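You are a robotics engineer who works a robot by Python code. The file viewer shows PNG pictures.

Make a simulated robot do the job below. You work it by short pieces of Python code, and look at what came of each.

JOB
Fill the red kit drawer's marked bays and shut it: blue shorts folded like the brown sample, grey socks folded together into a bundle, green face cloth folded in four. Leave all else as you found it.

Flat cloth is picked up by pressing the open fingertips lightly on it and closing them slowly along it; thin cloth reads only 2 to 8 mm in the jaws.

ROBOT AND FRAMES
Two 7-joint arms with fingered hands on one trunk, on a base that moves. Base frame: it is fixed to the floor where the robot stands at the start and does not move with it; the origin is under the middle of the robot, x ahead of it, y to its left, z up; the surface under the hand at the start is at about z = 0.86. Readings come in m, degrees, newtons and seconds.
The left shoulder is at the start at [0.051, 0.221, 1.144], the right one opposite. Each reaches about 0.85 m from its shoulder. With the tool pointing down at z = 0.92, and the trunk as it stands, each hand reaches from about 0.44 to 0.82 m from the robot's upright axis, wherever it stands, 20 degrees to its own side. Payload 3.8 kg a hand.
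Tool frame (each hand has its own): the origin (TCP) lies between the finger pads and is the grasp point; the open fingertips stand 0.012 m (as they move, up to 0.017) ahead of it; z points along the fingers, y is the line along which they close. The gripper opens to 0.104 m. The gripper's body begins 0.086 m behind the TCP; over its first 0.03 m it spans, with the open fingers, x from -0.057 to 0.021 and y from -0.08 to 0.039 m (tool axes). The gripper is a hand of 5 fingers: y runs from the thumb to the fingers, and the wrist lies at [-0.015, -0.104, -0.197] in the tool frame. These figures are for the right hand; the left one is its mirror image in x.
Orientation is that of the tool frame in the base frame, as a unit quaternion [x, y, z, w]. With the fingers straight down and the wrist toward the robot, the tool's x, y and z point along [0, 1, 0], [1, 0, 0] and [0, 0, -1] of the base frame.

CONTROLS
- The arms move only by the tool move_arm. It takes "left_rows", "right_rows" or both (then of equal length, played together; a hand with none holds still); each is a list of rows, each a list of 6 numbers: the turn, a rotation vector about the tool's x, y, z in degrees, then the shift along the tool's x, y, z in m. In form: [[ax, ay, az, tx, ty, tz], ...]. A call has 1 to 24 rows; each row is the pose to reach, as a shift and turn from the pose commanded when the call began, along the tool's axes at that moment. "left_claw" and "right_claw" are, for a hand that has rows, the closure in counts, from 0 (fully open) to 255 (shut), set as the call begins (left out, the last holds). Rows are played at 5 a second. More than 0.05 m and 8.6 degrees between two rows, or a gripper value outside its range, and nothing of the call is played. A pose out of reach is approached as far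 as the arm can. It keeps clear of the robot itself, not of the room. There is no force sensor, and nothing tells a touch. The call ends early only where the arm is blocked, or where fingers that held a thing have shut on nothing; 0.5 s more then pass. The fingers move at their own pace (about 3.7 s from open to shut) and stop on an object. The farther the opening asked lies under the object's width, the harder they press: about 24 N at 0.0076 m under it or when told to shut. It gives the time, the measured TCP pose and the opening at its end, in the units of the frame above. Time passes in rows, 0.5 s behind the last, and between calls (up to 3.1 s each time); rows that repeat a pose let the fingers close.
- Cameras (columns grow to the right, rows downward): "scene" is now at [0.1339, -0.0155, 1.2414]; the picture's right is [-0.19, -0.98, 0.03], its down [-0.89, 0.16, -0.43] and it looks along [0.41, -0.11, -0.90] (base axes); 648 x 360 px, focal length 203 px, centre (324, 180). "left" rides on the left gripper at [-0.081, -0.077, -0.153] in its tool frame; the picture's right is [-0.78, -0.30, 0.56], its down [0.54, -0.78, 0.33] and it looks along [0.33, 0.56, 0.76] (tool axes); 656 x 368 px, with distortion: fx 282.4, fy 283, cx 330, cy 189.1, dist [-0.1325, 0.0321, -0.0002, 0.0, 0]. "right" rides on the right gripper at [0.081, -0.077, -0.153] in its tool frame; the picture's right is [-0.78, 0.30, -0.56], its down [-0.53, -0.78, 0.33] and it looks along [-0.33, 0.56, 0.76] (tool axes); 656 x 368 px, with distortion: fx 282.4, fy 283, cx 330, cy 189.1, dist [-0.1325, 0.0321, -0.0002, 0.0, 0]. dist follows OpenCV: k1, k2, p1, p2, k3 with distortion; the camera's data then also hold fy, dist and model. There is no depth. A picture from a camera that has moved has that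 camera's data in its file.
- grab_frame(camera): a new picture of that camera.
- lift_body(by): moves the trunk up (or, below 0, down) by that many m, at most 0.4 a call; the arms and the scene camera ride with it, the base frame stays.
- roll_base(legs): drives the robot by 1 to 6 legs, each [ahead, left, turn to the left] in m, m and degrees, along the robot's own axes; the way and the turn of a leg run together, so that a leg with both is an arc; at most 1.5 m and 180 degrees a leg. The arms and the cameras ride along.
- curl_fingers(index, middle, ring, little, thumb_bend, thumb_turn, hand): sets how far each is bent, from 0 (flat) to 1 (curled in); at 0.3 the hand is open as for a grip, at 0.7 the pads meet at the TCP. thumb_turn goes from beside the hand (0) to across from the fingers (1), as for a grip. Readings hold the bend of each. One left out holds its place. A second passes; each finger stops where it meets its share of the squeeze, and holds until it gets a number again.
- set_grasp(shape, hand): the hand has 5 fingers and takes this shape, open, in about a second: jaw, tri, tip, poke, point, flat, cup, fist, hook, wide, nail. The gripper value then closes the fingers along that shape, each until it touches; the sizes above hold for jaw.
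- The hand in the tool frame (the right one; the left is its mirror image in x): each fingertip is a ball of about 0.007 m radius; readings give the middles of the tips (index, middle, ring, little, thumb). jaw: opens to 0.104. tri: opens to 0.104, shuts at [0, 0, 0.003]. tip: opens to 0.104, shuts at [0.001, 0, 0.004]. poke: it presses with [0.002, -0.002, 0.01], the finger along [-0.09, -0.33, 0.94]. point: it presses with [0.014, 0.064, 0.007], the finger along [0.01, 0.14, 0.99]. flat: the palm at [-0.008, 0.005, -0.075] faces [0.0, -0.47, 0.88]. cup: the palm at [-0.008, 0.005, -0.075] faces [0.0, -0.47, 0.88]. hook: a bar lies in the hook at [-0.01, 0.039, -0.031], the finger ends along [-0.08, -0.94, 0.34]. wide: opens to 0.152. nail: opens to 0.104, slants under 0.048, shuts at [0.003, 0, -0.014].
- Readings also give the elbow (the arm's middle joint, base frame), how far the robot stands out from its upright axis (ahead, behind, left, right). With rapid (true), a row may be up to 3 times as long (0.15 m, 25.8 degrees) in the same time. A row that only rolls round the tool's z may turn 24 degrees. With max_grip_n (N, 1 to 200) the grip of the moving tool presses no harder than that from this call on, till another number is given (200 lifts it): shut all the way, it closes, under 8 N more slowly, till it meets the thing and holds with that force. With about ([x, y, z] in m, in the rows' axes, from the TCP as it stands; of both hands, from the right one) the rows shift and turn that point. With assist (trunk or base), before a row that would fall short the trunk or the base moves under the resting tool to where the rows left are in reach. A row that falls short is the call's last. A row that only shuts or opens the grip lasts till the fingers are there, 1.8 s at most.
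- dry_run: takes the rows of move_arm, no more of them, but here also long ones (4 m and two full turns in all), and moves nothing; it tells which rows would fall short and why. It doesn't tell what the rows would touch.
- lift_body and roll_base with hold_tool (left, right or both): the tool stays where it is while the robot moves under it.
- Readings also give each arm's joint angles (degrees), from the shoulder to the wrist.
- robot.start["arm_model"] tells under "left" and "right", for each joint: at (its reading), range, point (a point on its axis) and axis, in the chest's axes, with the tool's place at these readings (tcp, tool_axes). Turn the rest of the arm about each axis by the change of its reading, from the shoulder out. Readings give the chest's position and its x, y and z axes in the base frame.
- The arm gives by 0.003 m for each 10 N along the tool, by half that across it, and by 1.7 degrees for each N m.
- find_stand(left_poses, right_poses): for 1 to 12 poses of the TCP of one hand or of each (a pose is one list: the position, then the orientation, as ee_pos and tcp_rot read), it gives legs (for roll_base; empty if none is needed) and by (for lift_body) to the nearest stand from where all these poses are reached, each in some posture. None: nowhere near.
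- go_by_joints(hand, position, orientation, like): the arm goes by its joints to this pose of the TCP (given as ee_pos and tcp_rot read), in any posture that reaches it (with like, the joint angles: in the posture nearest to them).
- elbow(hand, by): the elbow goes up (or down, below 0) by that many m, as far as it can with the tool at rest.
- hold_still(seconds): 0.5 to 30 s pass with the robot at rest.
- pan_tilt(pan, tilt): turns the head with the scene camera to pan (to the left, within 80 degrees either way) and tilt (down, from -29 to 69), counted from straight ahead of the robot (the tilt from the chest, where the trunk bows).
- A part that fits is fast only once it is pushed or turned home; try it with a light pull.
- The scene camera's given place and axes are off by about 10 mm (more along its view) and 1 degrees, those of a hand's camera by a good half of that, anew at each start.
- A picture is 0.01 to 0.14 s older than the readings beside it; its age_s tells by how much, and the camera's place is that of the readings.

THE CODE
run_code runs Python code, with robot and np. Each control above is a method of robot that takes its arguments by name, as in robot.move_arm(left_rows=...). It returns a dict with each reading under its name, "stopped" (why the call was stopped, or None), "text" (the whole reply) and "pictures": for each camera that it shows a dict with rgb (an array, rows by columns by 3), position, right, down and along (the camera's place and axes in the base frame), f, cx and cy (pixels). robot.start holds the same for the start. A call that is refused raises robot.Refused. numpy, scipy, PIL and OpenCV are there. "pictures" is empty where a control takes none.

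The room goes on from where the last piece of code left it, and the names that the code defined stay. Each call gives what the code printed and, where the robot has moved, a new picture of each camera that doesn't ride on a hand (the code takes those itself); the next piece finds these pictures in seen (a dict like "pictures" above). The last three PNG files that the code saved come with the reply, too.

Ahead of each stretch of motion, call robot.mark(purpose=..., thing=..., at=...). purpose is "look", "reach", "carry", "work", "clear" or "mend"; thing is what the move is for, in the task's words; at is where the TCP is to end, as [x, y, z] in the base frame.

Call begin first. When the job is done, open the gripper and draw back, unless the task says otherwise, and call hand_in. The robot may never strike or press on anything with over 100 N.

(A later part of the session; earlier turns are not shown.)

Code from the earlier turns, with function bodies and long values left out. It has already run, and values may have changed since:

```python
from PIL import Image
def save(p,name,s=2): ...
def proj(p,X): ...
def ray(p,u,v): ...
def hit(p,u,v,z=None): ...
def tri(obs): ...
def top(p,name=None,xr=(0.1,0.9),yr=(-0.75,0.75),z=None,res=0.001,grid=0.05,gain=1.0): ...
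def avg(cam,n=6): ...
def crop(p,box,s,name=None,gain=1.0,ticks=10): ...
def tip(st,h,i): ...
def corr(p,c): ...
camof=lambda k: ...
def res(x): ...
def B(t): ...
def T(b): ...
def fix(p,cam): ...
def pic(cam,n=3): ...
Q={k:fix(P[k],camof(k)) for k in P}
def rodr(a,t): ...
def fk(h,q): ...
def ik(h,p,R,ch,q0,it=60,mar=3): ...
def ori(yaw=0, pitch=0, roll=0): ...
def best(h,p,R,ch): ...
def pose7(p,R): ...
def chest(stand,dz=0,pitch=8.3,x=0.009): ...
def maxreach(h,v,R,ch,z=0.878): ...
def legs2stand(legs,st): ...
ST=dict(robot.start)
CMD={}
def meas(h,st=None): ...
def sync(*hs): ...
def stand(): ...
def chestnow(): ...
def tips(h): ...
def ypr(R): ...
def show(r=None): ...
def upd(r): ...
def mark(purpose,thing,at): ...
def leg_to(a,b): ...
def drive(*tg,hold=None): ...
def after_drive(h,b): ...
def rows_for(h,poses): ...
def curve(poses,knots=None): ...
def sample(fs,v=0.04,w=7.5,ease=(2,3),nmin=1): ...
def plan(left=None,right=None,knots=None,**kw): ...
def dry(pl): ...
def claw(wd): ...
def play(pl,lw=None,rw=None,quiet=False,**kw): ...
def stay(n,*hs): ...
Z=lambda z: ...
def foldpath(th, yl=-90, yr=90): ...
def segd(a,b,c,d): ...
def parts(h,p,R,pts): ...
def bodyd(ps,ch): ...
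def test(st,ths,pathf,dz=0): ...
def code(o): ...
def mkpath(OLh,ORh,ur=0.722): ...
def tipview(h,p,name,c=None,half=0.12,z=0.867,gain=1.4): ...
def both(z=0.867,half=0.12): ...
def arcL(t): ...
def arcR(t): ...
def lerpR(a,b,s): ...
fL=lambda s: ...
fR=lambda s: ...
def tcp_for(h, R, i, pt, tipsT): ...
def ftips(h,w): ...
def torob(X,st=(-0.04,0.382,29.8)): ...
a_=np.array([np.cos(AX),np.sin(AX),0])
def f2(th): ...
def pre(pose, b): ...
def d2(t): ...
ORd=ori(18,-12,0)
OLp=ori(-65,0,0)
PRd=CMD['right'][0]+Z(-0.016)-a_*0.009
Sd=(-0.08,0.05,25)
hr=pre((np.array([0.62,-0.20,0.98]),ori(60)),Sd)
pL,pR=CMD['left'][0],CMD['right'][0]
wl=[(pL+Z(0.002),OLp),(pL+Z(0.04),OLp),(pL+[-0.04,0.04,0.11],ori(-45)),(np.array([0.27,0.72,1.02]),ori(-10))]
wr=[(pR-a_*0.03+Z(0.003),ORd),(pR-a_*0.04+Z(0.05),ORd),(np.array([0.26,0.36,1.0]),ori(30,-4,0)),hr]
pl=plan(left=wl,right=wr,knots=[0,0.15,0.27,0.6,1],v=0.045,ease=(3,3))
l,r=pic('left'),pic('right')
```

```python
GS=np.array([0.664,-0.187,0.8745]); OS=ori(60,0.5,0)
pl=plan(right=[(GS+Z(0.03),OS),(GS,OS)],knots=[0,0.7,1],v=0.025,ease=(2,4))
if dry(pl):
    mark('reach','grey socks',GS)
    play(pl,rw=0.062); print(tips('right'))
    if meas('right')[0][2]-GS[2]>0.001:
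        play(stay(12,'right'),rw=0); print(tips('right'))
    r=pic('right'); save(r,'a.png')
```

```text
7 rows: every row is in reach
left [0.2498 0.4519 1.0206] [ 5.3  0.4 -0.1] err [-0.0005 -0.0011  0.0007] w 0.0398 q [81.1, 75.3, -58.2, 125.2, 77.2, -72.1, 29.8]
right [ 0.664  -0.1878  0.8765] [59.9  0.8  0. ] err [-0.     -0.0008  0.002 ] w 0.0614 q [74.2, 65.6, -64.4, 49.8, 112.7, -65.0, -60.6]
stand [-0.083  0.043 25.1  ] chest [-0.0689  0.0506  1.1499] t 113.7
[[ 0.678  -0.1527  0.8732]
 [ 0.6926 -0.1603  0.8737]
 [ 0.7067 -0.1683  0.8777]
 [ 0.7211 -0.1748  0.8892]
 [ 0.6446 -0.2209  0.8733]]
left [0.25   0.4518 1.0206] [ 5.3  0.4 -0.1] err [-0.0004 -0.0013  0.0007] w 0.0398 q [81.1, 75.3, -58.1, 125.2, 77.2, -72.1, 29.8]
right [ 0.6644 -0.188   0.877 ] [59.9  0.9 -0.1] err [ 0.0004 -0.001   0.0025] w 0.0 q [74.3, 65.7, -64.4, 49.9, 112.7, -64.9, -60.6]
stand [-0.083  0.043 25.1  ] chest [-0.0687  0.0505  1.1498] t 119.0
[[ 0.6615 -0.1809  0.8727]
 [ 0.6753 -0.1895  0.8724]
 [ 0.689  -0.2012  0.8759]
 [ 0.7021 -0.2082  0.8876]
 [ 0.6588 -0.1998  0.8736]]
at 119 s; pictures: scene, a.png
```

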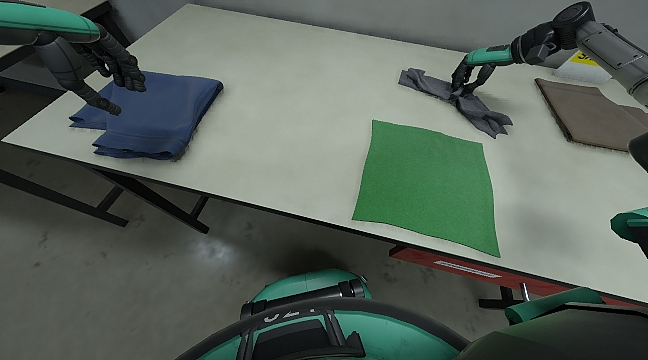

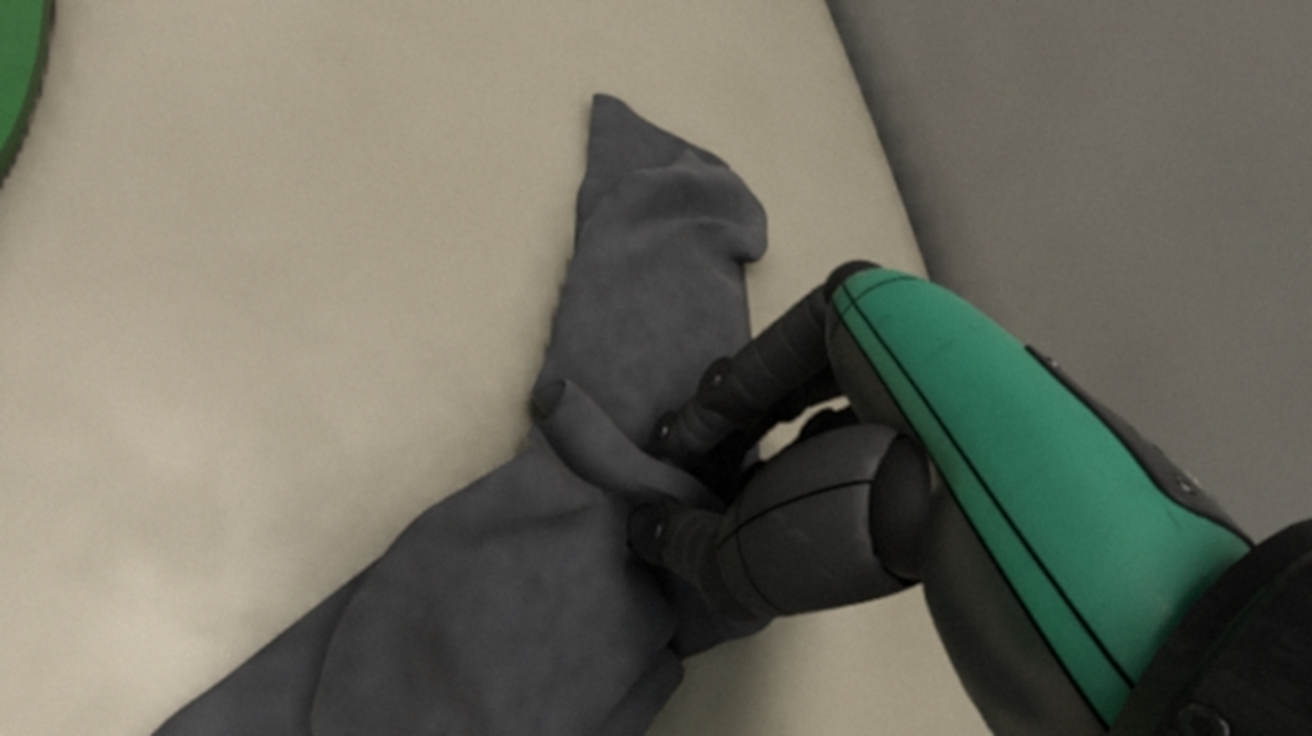

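```python
pl=plan(right=[(GS+[-0.01,0.005,0.06],OS),(np.array([0.615,-0.155,1.04]),ori(55)),(np.array([0.60,-0.15,1.11]),ori(45))],v=0.03,ease=(3,3))
if dry(pl):
    mark('work','grey socks',pl['right'][-1][0])
    play(pl); r=pic('right',1); s_=pic('scene',1); save(r,'a.png'); crop(s_,(380,0,560,160),6,'b.png',1.5)
```

```text
11 rows: every row is in reach
left [0.2508 0.4518 1.0202] [ 5.3  0.3 -0. ] err [ 0.0005 -0.0012  0.0003] w 0.0398 q [81.3, 75.3, -58.0, 125.3, 77.3, -72.2, 29.8]
right [ 0.6001 -0.1515  1.1093] [45.2  0.3  0.1] err [ 0.0001 -0.0015 -0.0007] w 0.0 q [96.8, 77.0, -60.1, 80.4, 95.3, -82.1, -15.8]
stand [-0.083  0.043 25.1  ] chest [-0.0678  0.0507  1.1487] t 121.7
at 122 s; pictures: scene, a.png, b.png
```

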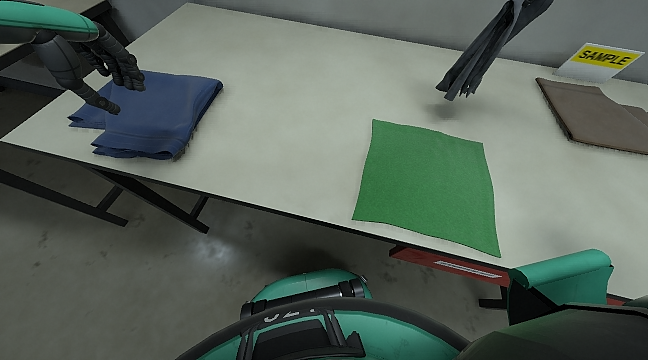

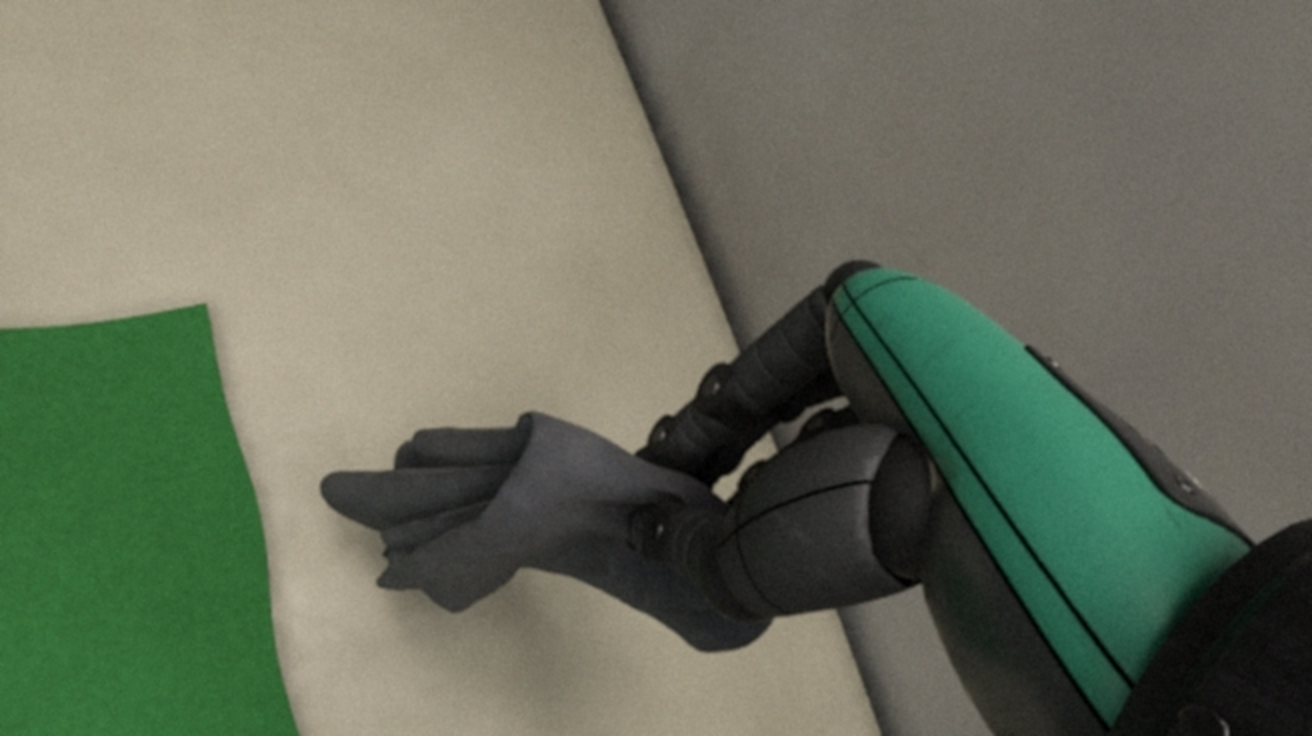

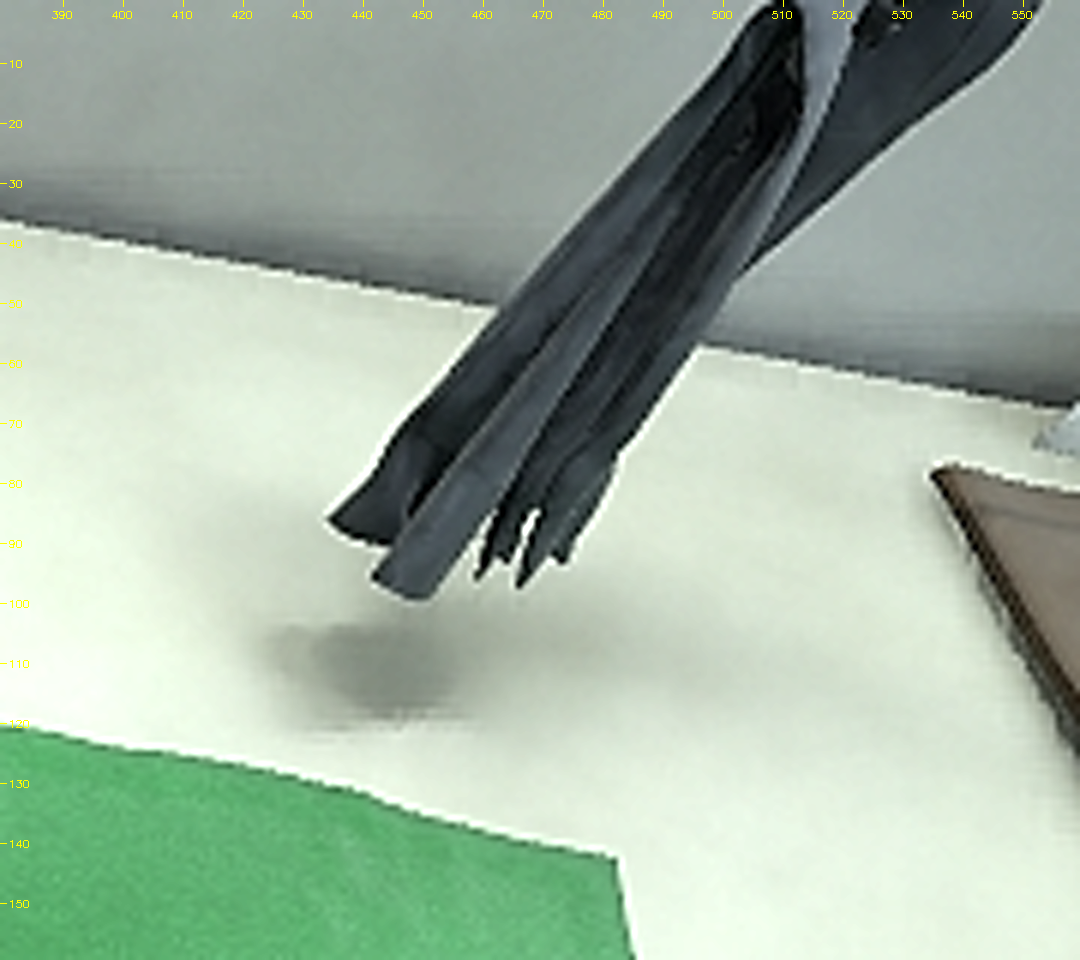

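```python
Se=(-0.2,-0.095,0)
mark('carry','grey socks',[0.25,-0.52,0.888])
drive(Se)
VS=-0.52
wr=[([0.47,VS,1.085],ori(5)),([0.42,VS,1.05],ori(3,3)),([0.36,VS,0.995],ori(0,10)),([0.295,VS,0.93],ori(0,20)),([0.25,VS,0.891],ori(0,25))]
pl=plan(right=wr,v=0.028,ease=(2,3))
if dry(pl):
    play(pl); r=pic('right',2); s_=pic('scene',1); save(r,'a.png'); top(r,'t1.png',xr=(0.15,0.6),yr=(-0.75,-0.25),z=0.875,res=0.0005,gain=1.6,grid=0.025); print(tips('right'))
```

```text
left [0.2723 0.137  1.0199] [-19.3   0.2  -0.1] err [0. 0. 0.] w 0.0398 q [81.3, 75.3, -58.0, 125.3, 77.3, -72.2, 29.8]
right [ 0.3388 -0.5574  1.1095] [20.1  0.1  0.1] err [0. 0. 0.] w 0.0 q [96.9, 76.9, -60.1, 80.4, 94.9, -82.3, -15.4]
stand [-0.196 -0.092  0.8  ] chest [-0.1842 -0.0944  1.1486] t 124.4
18 rows: every row is in reach
left [0.2718 0.1366 1.0204] [-19.4   0.4  -0.1] err [-0.0005 -0.0004  0.0005] w 0.0398 q [81.3, 75.3, -58.0, 125.3, 77.4, -72.3, 29.8]
right [ 0.2495 -0.5202  0.8908] [-0.2 25.1  0.2] err [-0.0005 -0.0002 -0.0002] w 0.0 q [89.8, 113.4, -106.0, 127.7, 15.5, -16.9, 69.4]
stand [-0.196 -0.092  0.8  ] chest [-0.1847 -0.0951  1.148 ] t 128.6
[[ 0.254  -0.5135  0.8884]
 [ 0.2579 -0.5284  0.8877]
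 [ 0.2496 -0.5481  0.8895]
 [ 0.2464 -0.5629  0.9009]
 [ 0.2397 -0.522   0.8833]]
at 129 s; pictures: scene, a.png, t1.png
```

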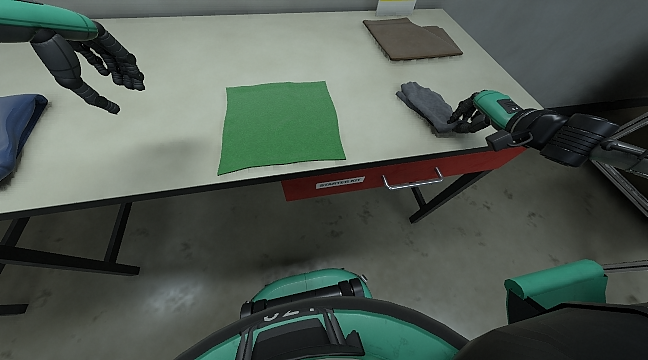

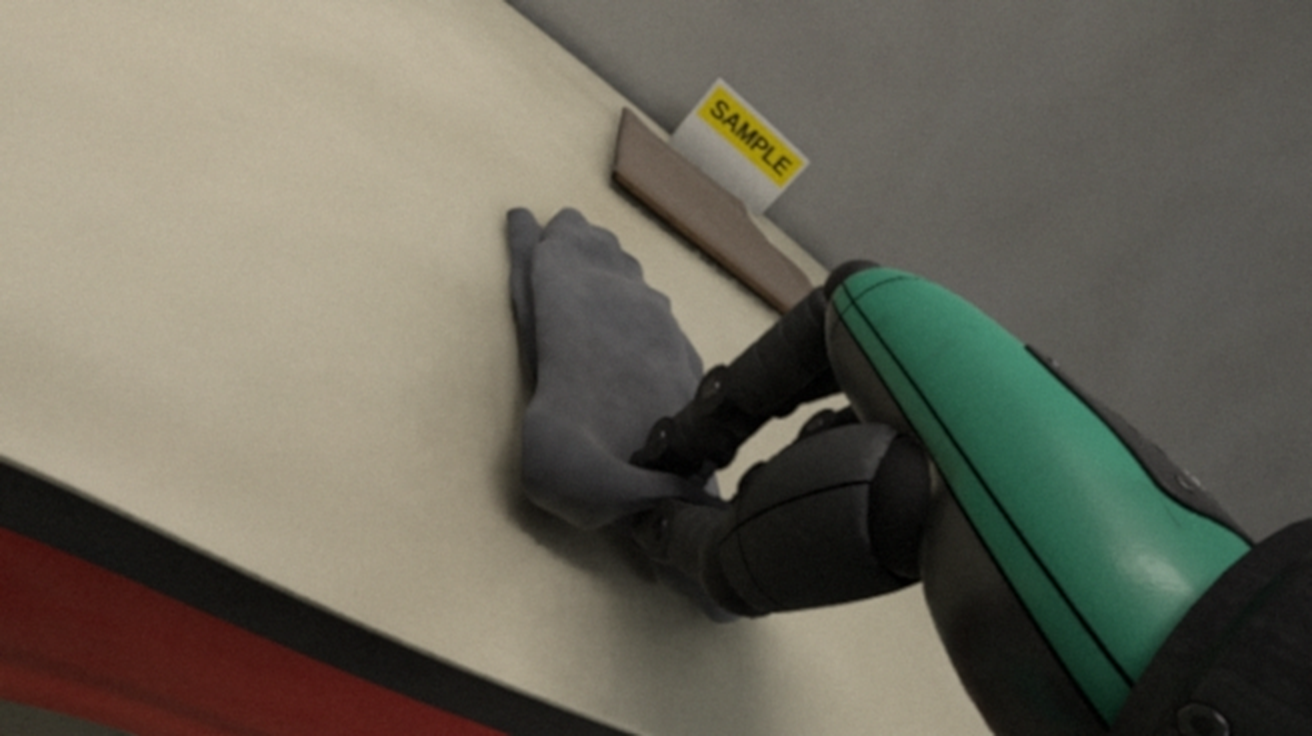

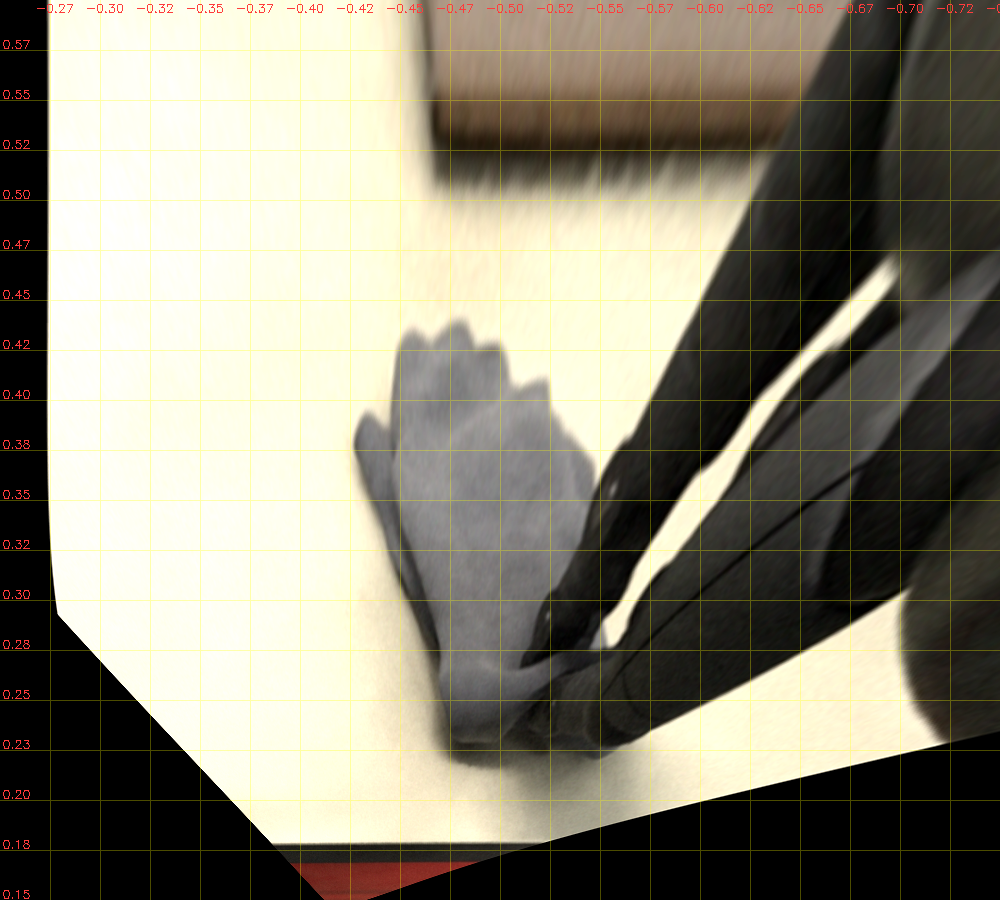

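```python
top(s_,'t2.png',xr=(0.15,0.55),yr=(-0.3,0.1),z=0.868,res=0.0005,gain=1.3,grid=0.025)
CL=np.array([0.344,0.004,0]); CR=np.array([0.343,-0.204,0]); OL=ori(0,2.5,-12); OR=ori(0,2.5,12)
pR=CMD['right'][0]; O0=CMD['right'][1]; pL,OL0=CMD['left']
R=[(pR+[d,0,z],O0) for d,z in((-0.003,0.001),(-0.007,0.002),(-0.011,0.003),(-0.016,0.005),(-0.021,0.009),(-0.026,0.018),(-0.029,0.035))]
cm=dict(CMD); CMD['right']=R[-1]
p2=plan(right=[(pR+[-0.015,0.04,0.09],ori(0,18,3)),(CR+[-0.02,-0.04,0.96],ori(0,6,10)),(CR+Z(0.895),OR)],v=0.04,ease=(1,3)); CMD.update(cm)
R+=p2['right']
Lp=plan(left=[(CL+[-0.02,0.03,0.96],ori(-5,2,-8)),(CL+Z(0.895),OL)],v=0.04,nmin=len(R)-6)['left']
pl={'left':[CMD['left']]*(len(R)-len(Lp))+Lp,'right':R}
if dry(pl):
    mark('reach','green face cloth',CR+Z(0.876))
    play(pl,lw=0.05,rw=0.05); l,r=both(z=0.868,half=0.16); print(tips('left'),tips('right'))
```

```text
19 rows: every row is in reach
left [0.3439 0.0036 0.8959] [ -0.3   2.5 -11.9] err [-0.0001 -0.0004  0.0009] w 0.049 q [71.0, 48.5, -69.6, 113.7, 43.0, -68.0, 68.1]
right [ 0.3425 -0.205   0.8951] [ 0.2  2.6 11.9] err [-0.0005 -0.001   0.0001] w 0.0509 q [55.2, 47.4, -51.6, 115.8, 38.9, -73.5, 60.4]
stand [-0.196 -0.092  0.8  ] chest [-0.1845 -0.095   1.1477] t 135.5
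[[ 0.3755 -0.0029  0.8943]
 [ 0.376   0.0131  0.89  ]
 [ 0.3778  0.0295  0.8909]
 [ 0.3789  0.0475  0.9009]
 [ 0.3109  0.0034  0.8918]] [[ 0.3746 -0.1986  0.894 ]
 [ 0.3751 -0.214   0.8903]
 [ 0.3759 -0.2321  0.8909]
 [ 0.3763 -0.249   0.8996]
 [ 0.3092 -0.2051  0.8905]]
at 136 s; pictures: scene, t2.png, t1.png, a.png
```

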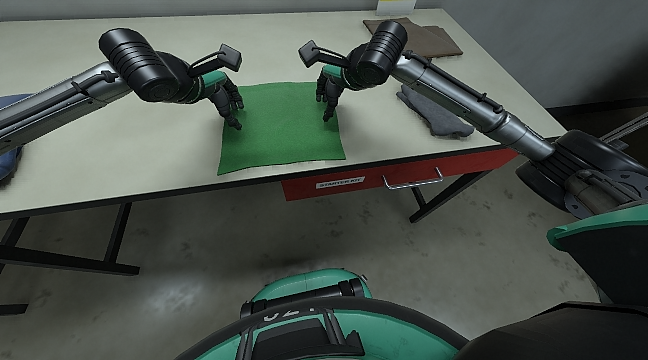

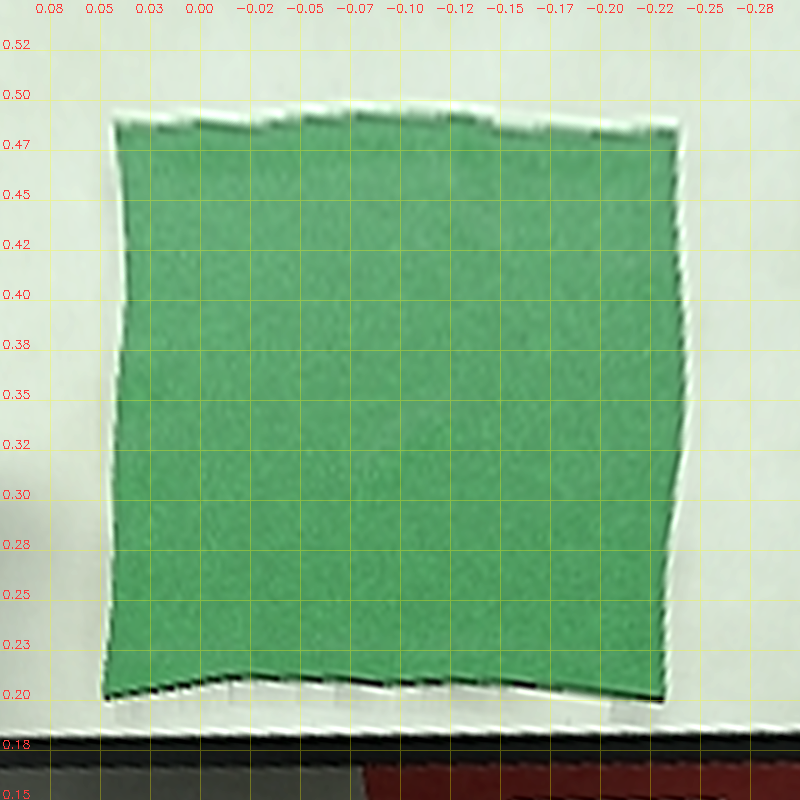

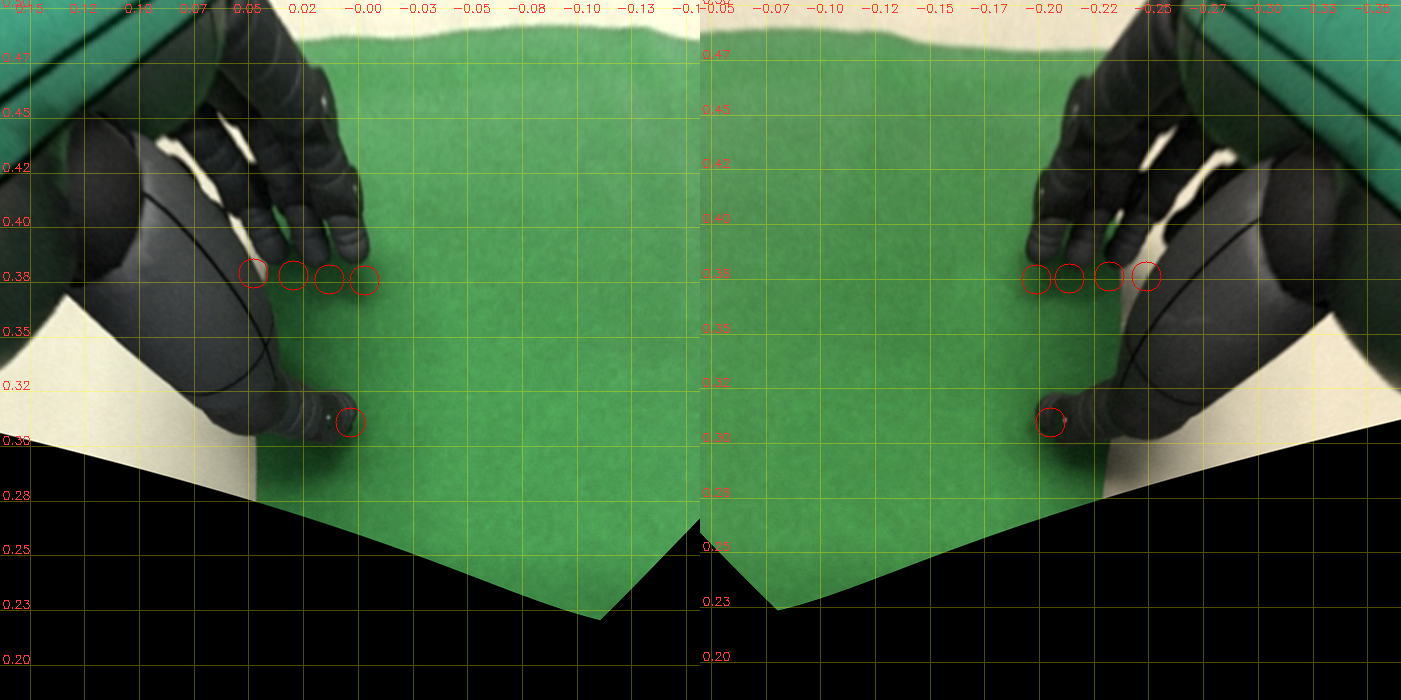

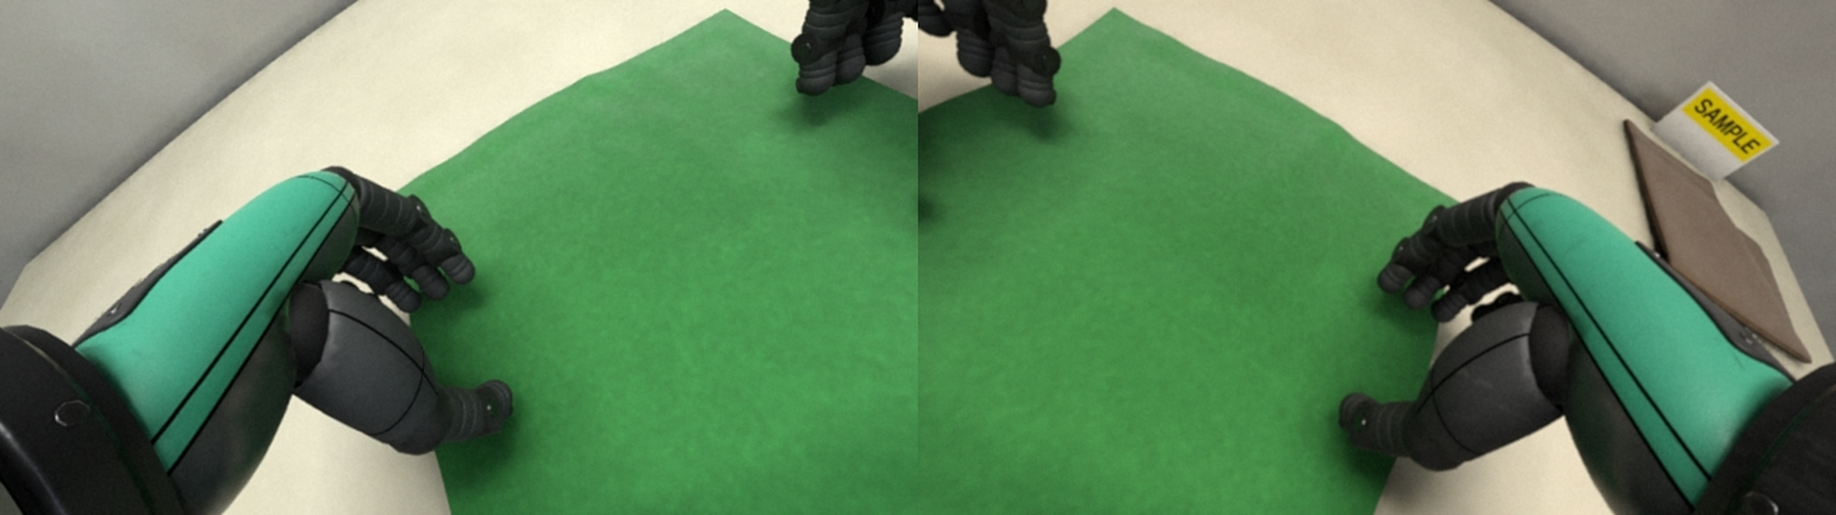

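```python
CL=np.array([0.3465,0.004,0.875]); CR=np.array([0.346,-0.201,0.875]); OL=ori(0,3,-12); OR=ori(0,2.7,12)
play(plan(left=[(CL,OL)],right=[(CR,OR)],v=0.009,ease=(1,2))); print(tips('left')[:,2],tips('right')[:,2])
dl,dr=meas('left')[0][2]-CL[2],meas('right')[0][2]-CR[2]
if min(dl,dr)>0.001:
    pit=[3.2,3.5,4,4.5,5,6,7,7,7,7,7]
    zl,zr=max(0,dl-0.003),max(0,dr-0.003)
    play({'left':[(CL+Z(zl),ori(0,p,-12)) for p in pit],'right':[(CR+Z(zr),ori(0,p,12)) for p in pit]},lw=0,rw=0); print(tips('left'),tips('right'))
    both(z=0.868,half=0.16); s_=pic('scene'); top(s_,'t2.png',xr=(0.15,0.55),yr=(-0.3,0.1),z=0.868,res=0.0005,gain=1.3,grid=0.025)
```

```text
left [0.3461 0.0032 0.8774] [  0.2   3.2 -11.9] err [-0.0004 -0.0008  0.0024] w 0.0493 q [68.8, 48.0, -70.6, 112.5, 39.7, -65.8, 69.3]
right [ 0.3459 -0.202   0.8773] [ 0.3  2.7 12. ] err [-0.0001 -0.001   0.0023] w 0.0509 q [54.5, 46.8, -53.8, 114.0, 36.9, -70.9, 61.0]
stand [-0.196 -0.092  0.8  ] chest [-0.1856 -0.0949  1.1494] t 136.6
[0.8762 0.8718 0.8736 0.8828 0.8729] [0.8763 0.8725 0.8731 0.8818 0.8727]
left [0.3457 0.0028 0.8795] [ -0.1   7.3 -11.9] err [-0.0008 -0.0012  0.0045] w 0.0 q [67.4, 49.2, -70.8, 115.0, 34.2, -64.1, 71.6]
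right [ 0.3457 -0.201   0.8789] [ 0.   7.  12.3] err [-0.0003 -0.      0.0039] w 0.0 q [52.3, 48.2, -53.8, 116.6, 31.7, -68.0, 63.6]
stand [-0.196 -0.092  0.8  ] chest [-0.1861 -0.0948  1.149 ] t 139.4
[[ 0.3439 -0.005   0.8785]
 [ 0.3515  0.0117  0.8723]
 [ 0.3468  0.0289  0.8739]
 [ 0.3459  0.0473  0.8835]
 [ 0.3381  0.0014  0.8765]] [[ 0.3496 -0.1935  0.8758]
 [ 0.3506 -0.2103  0.8723]
 [ 0.3455 -0.2285  0.873 ]
 [ 0.3475 -0.2456  0.8813]
 [ 0.334  -0.1991  0.8739]]
at 140 s; pictures: scene, t1.png, a.png, t2.png
```

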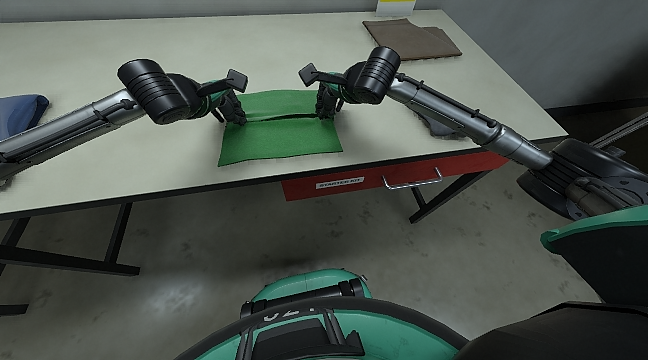

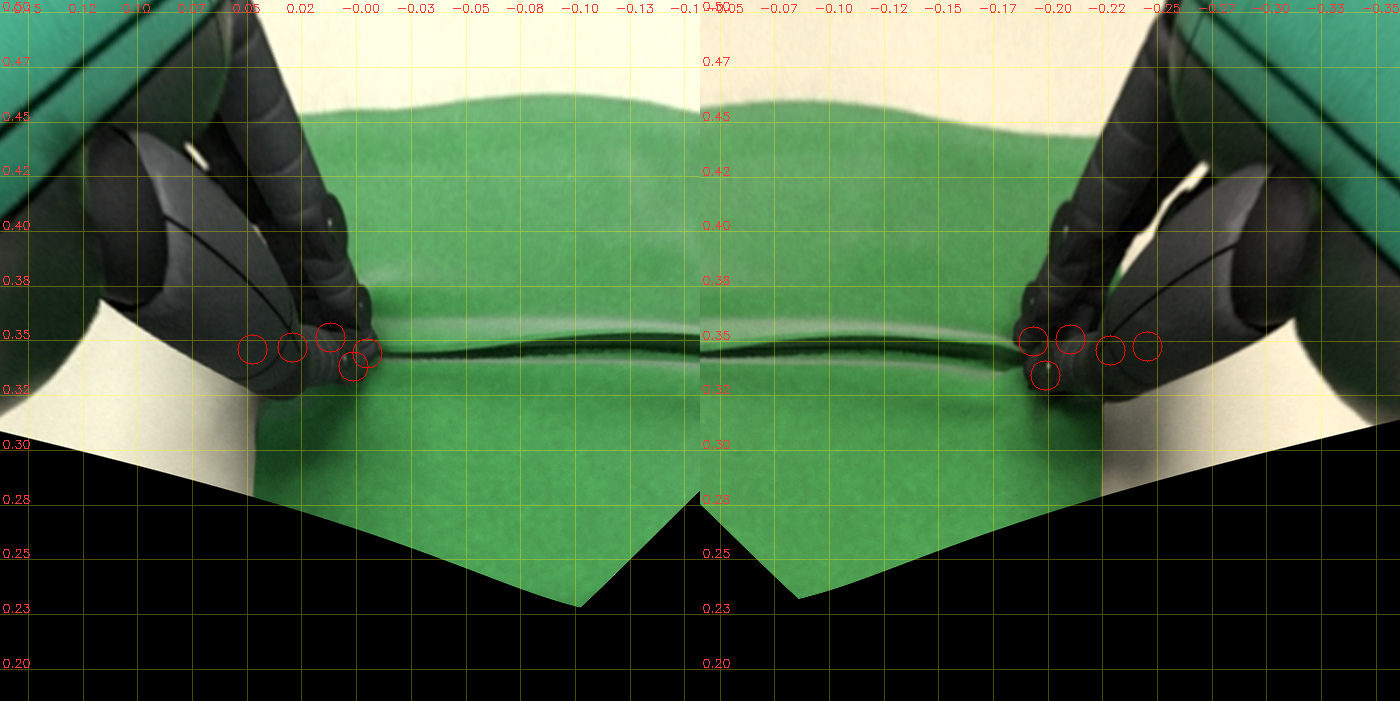

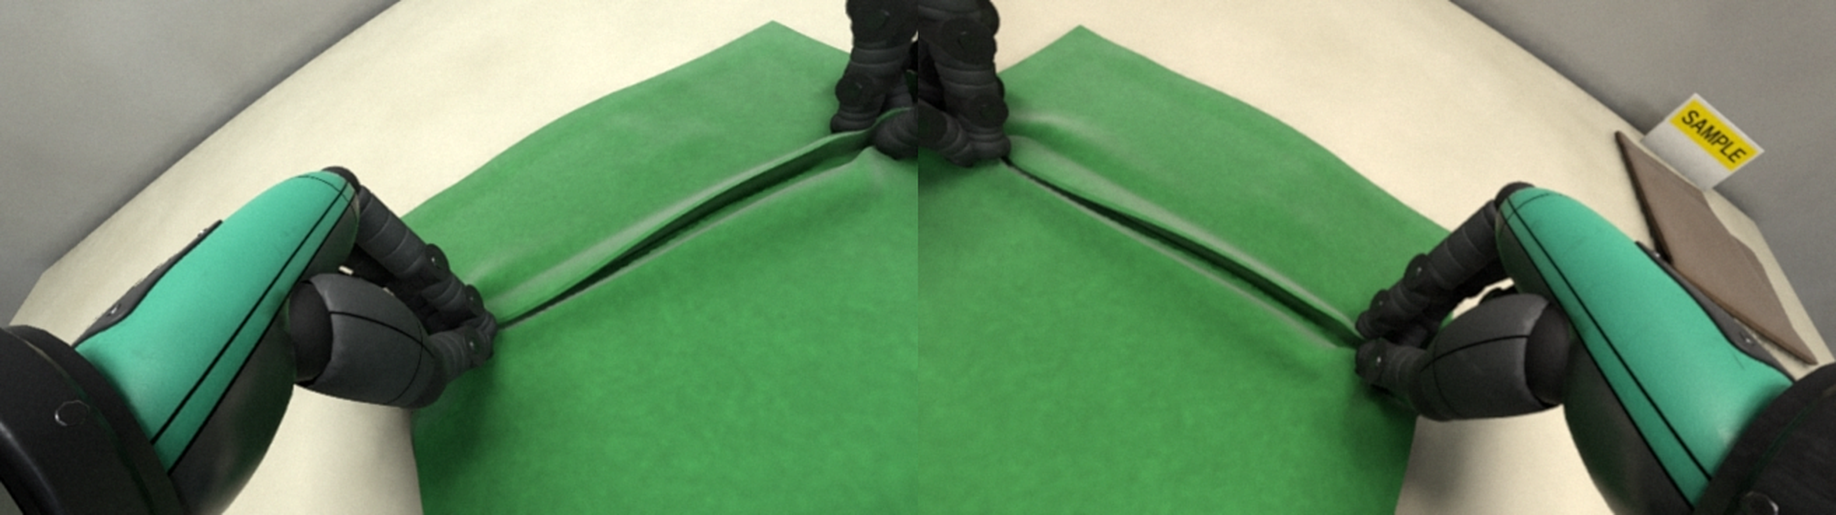

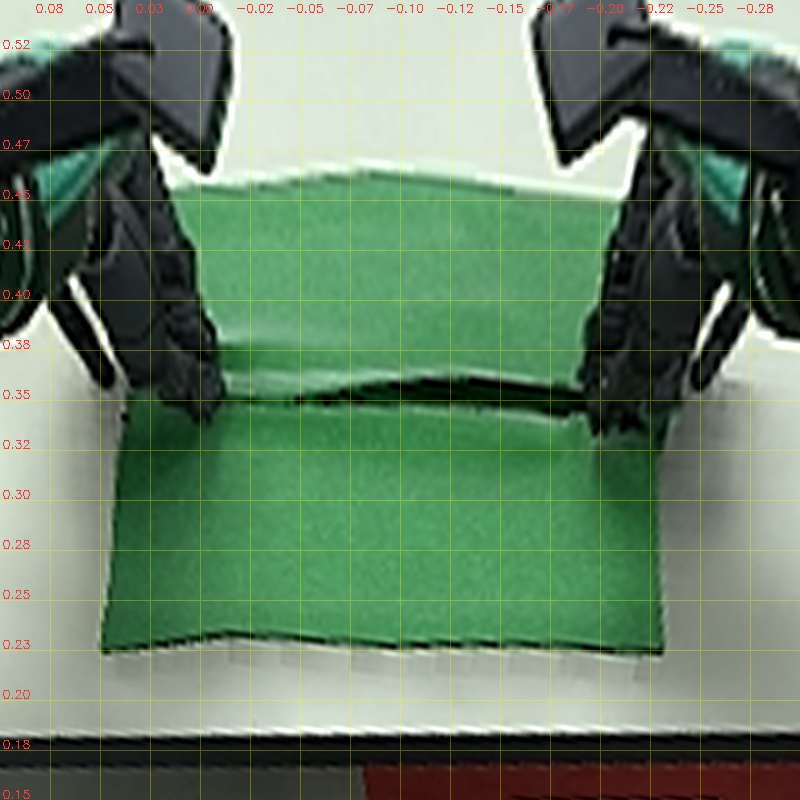

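```python
l,r=pic('left',6),pic('right',6)
Image.fromarray(np.vstack([np.hstack([crop(l,(290,170,450,280),5,None,1.5),crop(r,(220,170,380,280),5,None,1.5)]),np.hstack([crop(l,(496,40,656,150),5,None,1.5),crop(r,(0,50,160,160),5,None,1.5)])])).save('a.png'); print(ST['left_bend'],ST['right_bend'])
```

```text
[0.72, 0.69, 0.72, 0.72, 0.7, 1.0] [0.69, 0.7, 0.72, 0.72, 0.7, 1.0]
at 140 s; pictures: a.png
```

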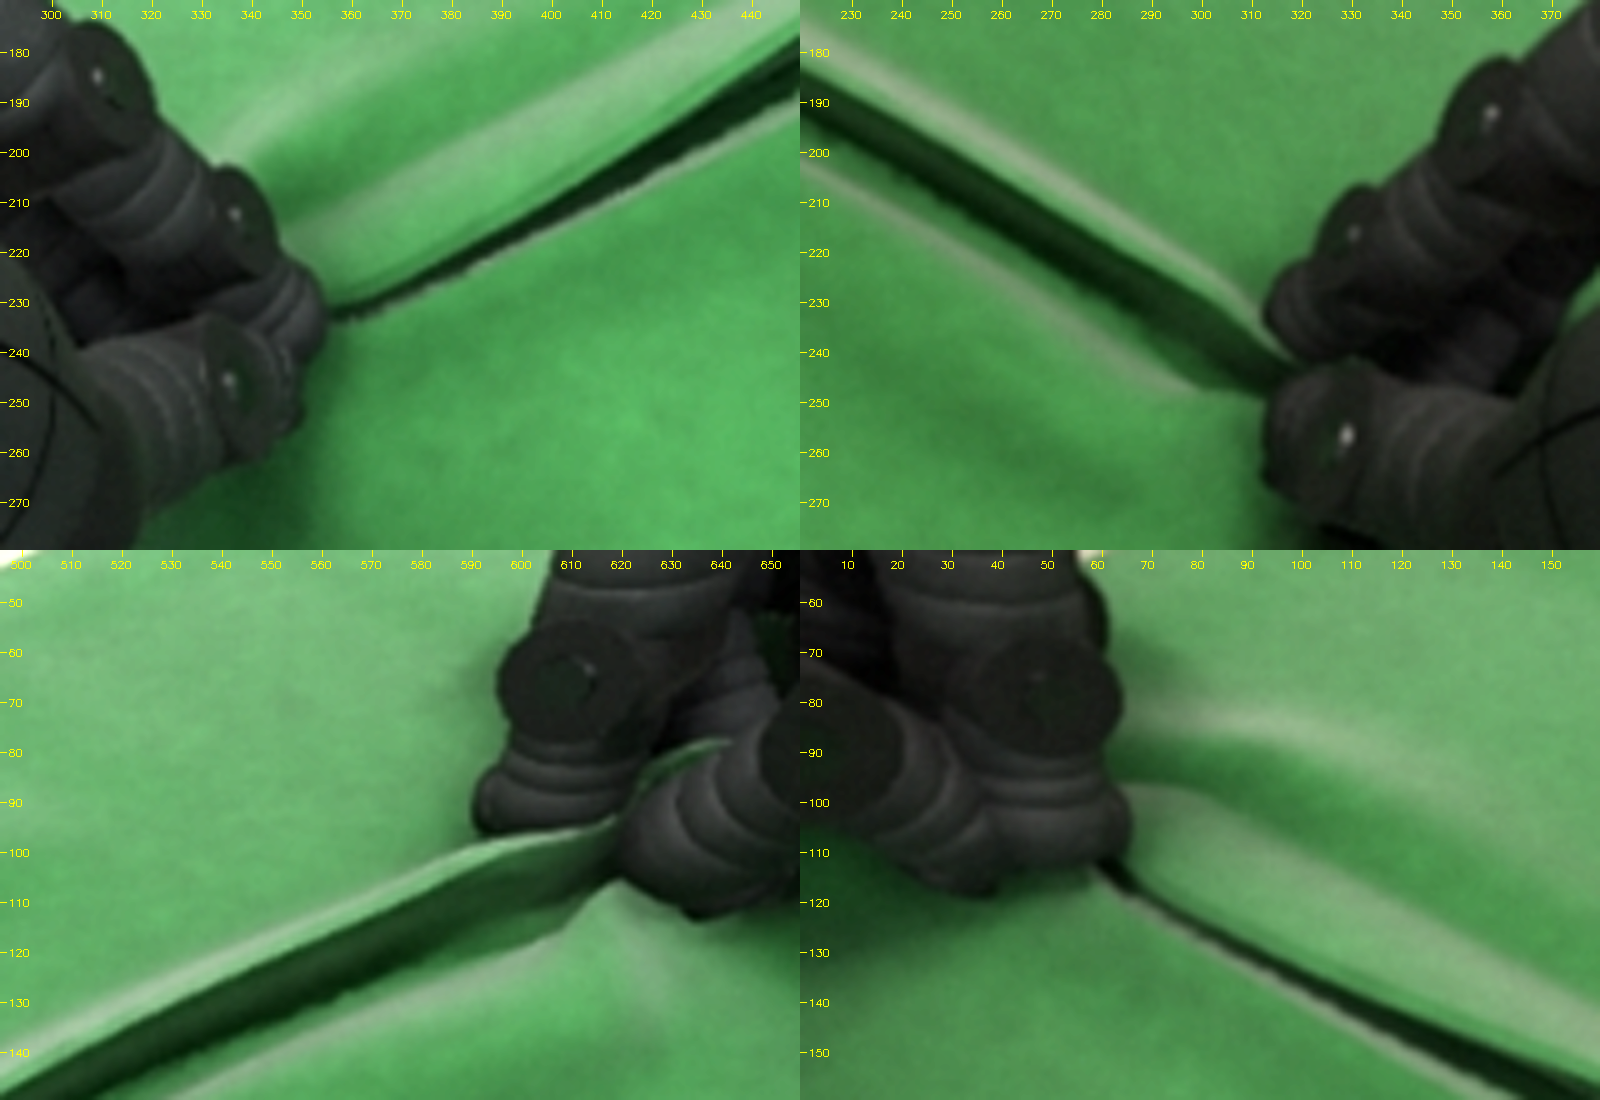

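```python
OL,OR=CMD['left'][1],CMD['right'][1]
mark('work','green face cloth',CR+Z(0.14))
play(plan(left=[(CL+Z(0.03),OL)],right=[(CR+Z(0.03),OR)],v=0.012,ease=(2,1))); both(z=0.868,half=0.16); print(tips('left'))
```

```text
left [0.3462 0.0032 0.9055] [  0.1   7.1 -11.7] err [-0.0003 -0.0008  0.0005] w 0.0 q [69.6, 49.3, -68.8, 116.3, 37.6, -67.3, 70.3]
right [ 0.3461 -0.2018  0.9054] [ 0.1  7.  12. ] err [ 0.0001 -0.0008  0.0004] w 0.0 q [54.7, 48.1, -52.1, 118.0, 34.6, -71.8, 62.4]
stand [-0.196 -0.092  0.8  ] chest [-0.1845 -0.0949  1.1491] t 140.7
[[ 0.3456 -0.0041  0.9039]
 [ 0.3524  0.0119  0.8981]
 [ 0.3473  0.0293  0.9   ]
 [ 0.3464  0.0477  0.9096]
 [ 0.3407  0.0018  0.9026]]
at 141 s; pictures: scene, t1.png, a.png
```

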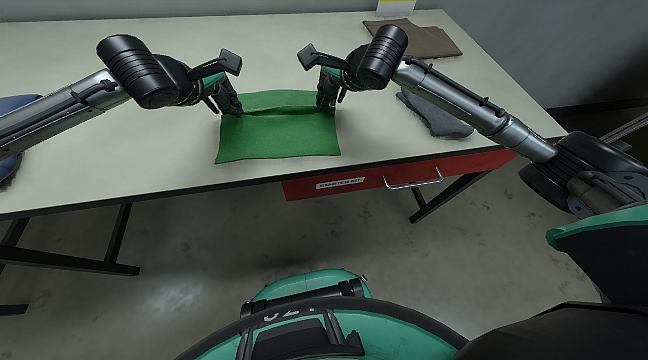

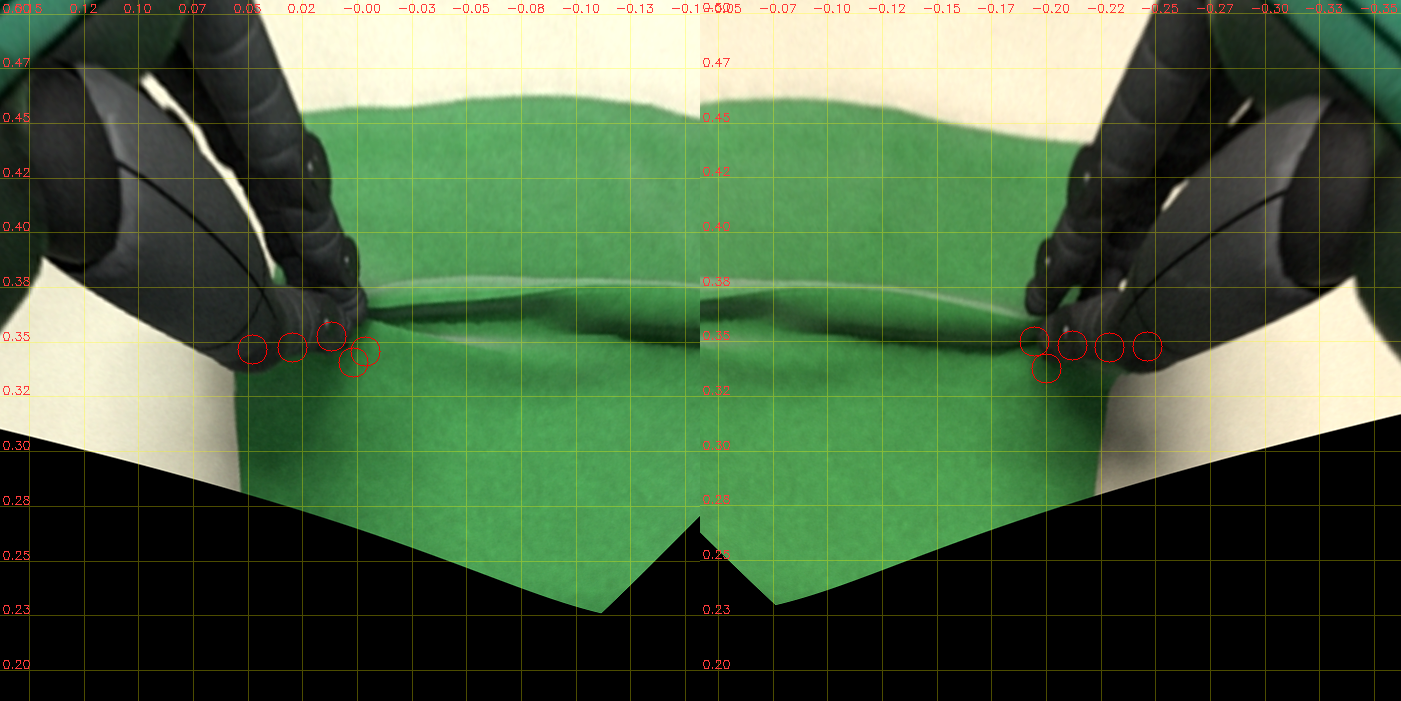

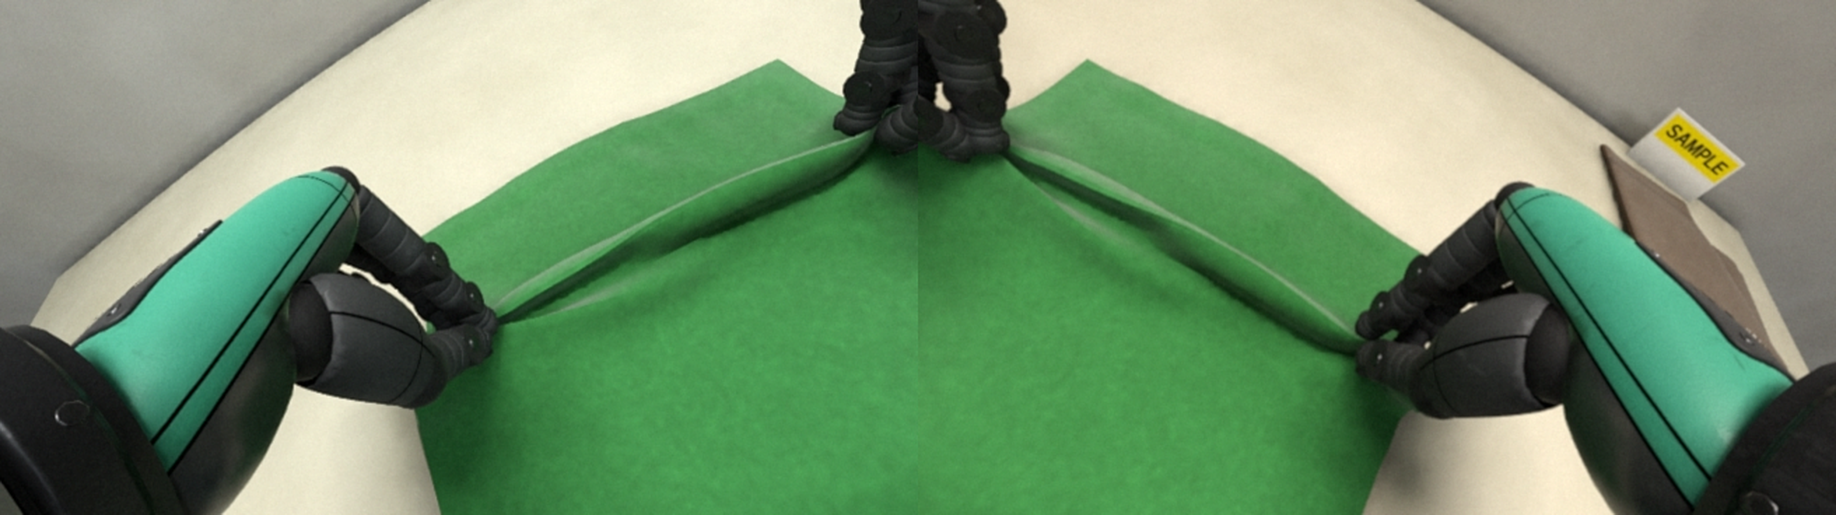

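```python
HL=np.array([0.375,0.006,1.012]); HR=np.array([0.375,-0.203,1.012])
pl=plan(left=[(CL+[0.004,0.001,0.09],OL),(HL,OL)],right=[(CR+[0.004,-0.001,0.09],OR),(HR,OR)],v=0.025,ease=(1,3))
play(pl); l,r=both(z=0.868,half=0.16); s_=pic('scene',1); crop(s_,(190,20,370,170),6,'b.png',1.4);
```

```text
left [0.3748 0.0055 1.0126] [  0.1   7.1 -11.9] err [-0.0002 -0.0005  0.0006] w 0.0 q [81.4, 45.3, -62.9, 110.3, 51.1, -75.7, 62.7]
right [ 0.375  -0.2033  1.0128] [-0.   6.8 12. ] err [ 0.     -0.0003  0.0008] w 0.0 q [68.5, 43.0, -47.3, 111.9, 46.0, -82.3, 56.2]
stand [-0.196 -0.092  0.8  ] chest [-0.1847 -0.095   1.149 ] t 142.5
at 144 s; pictures: scene, t1.png, a.png, b.png
```

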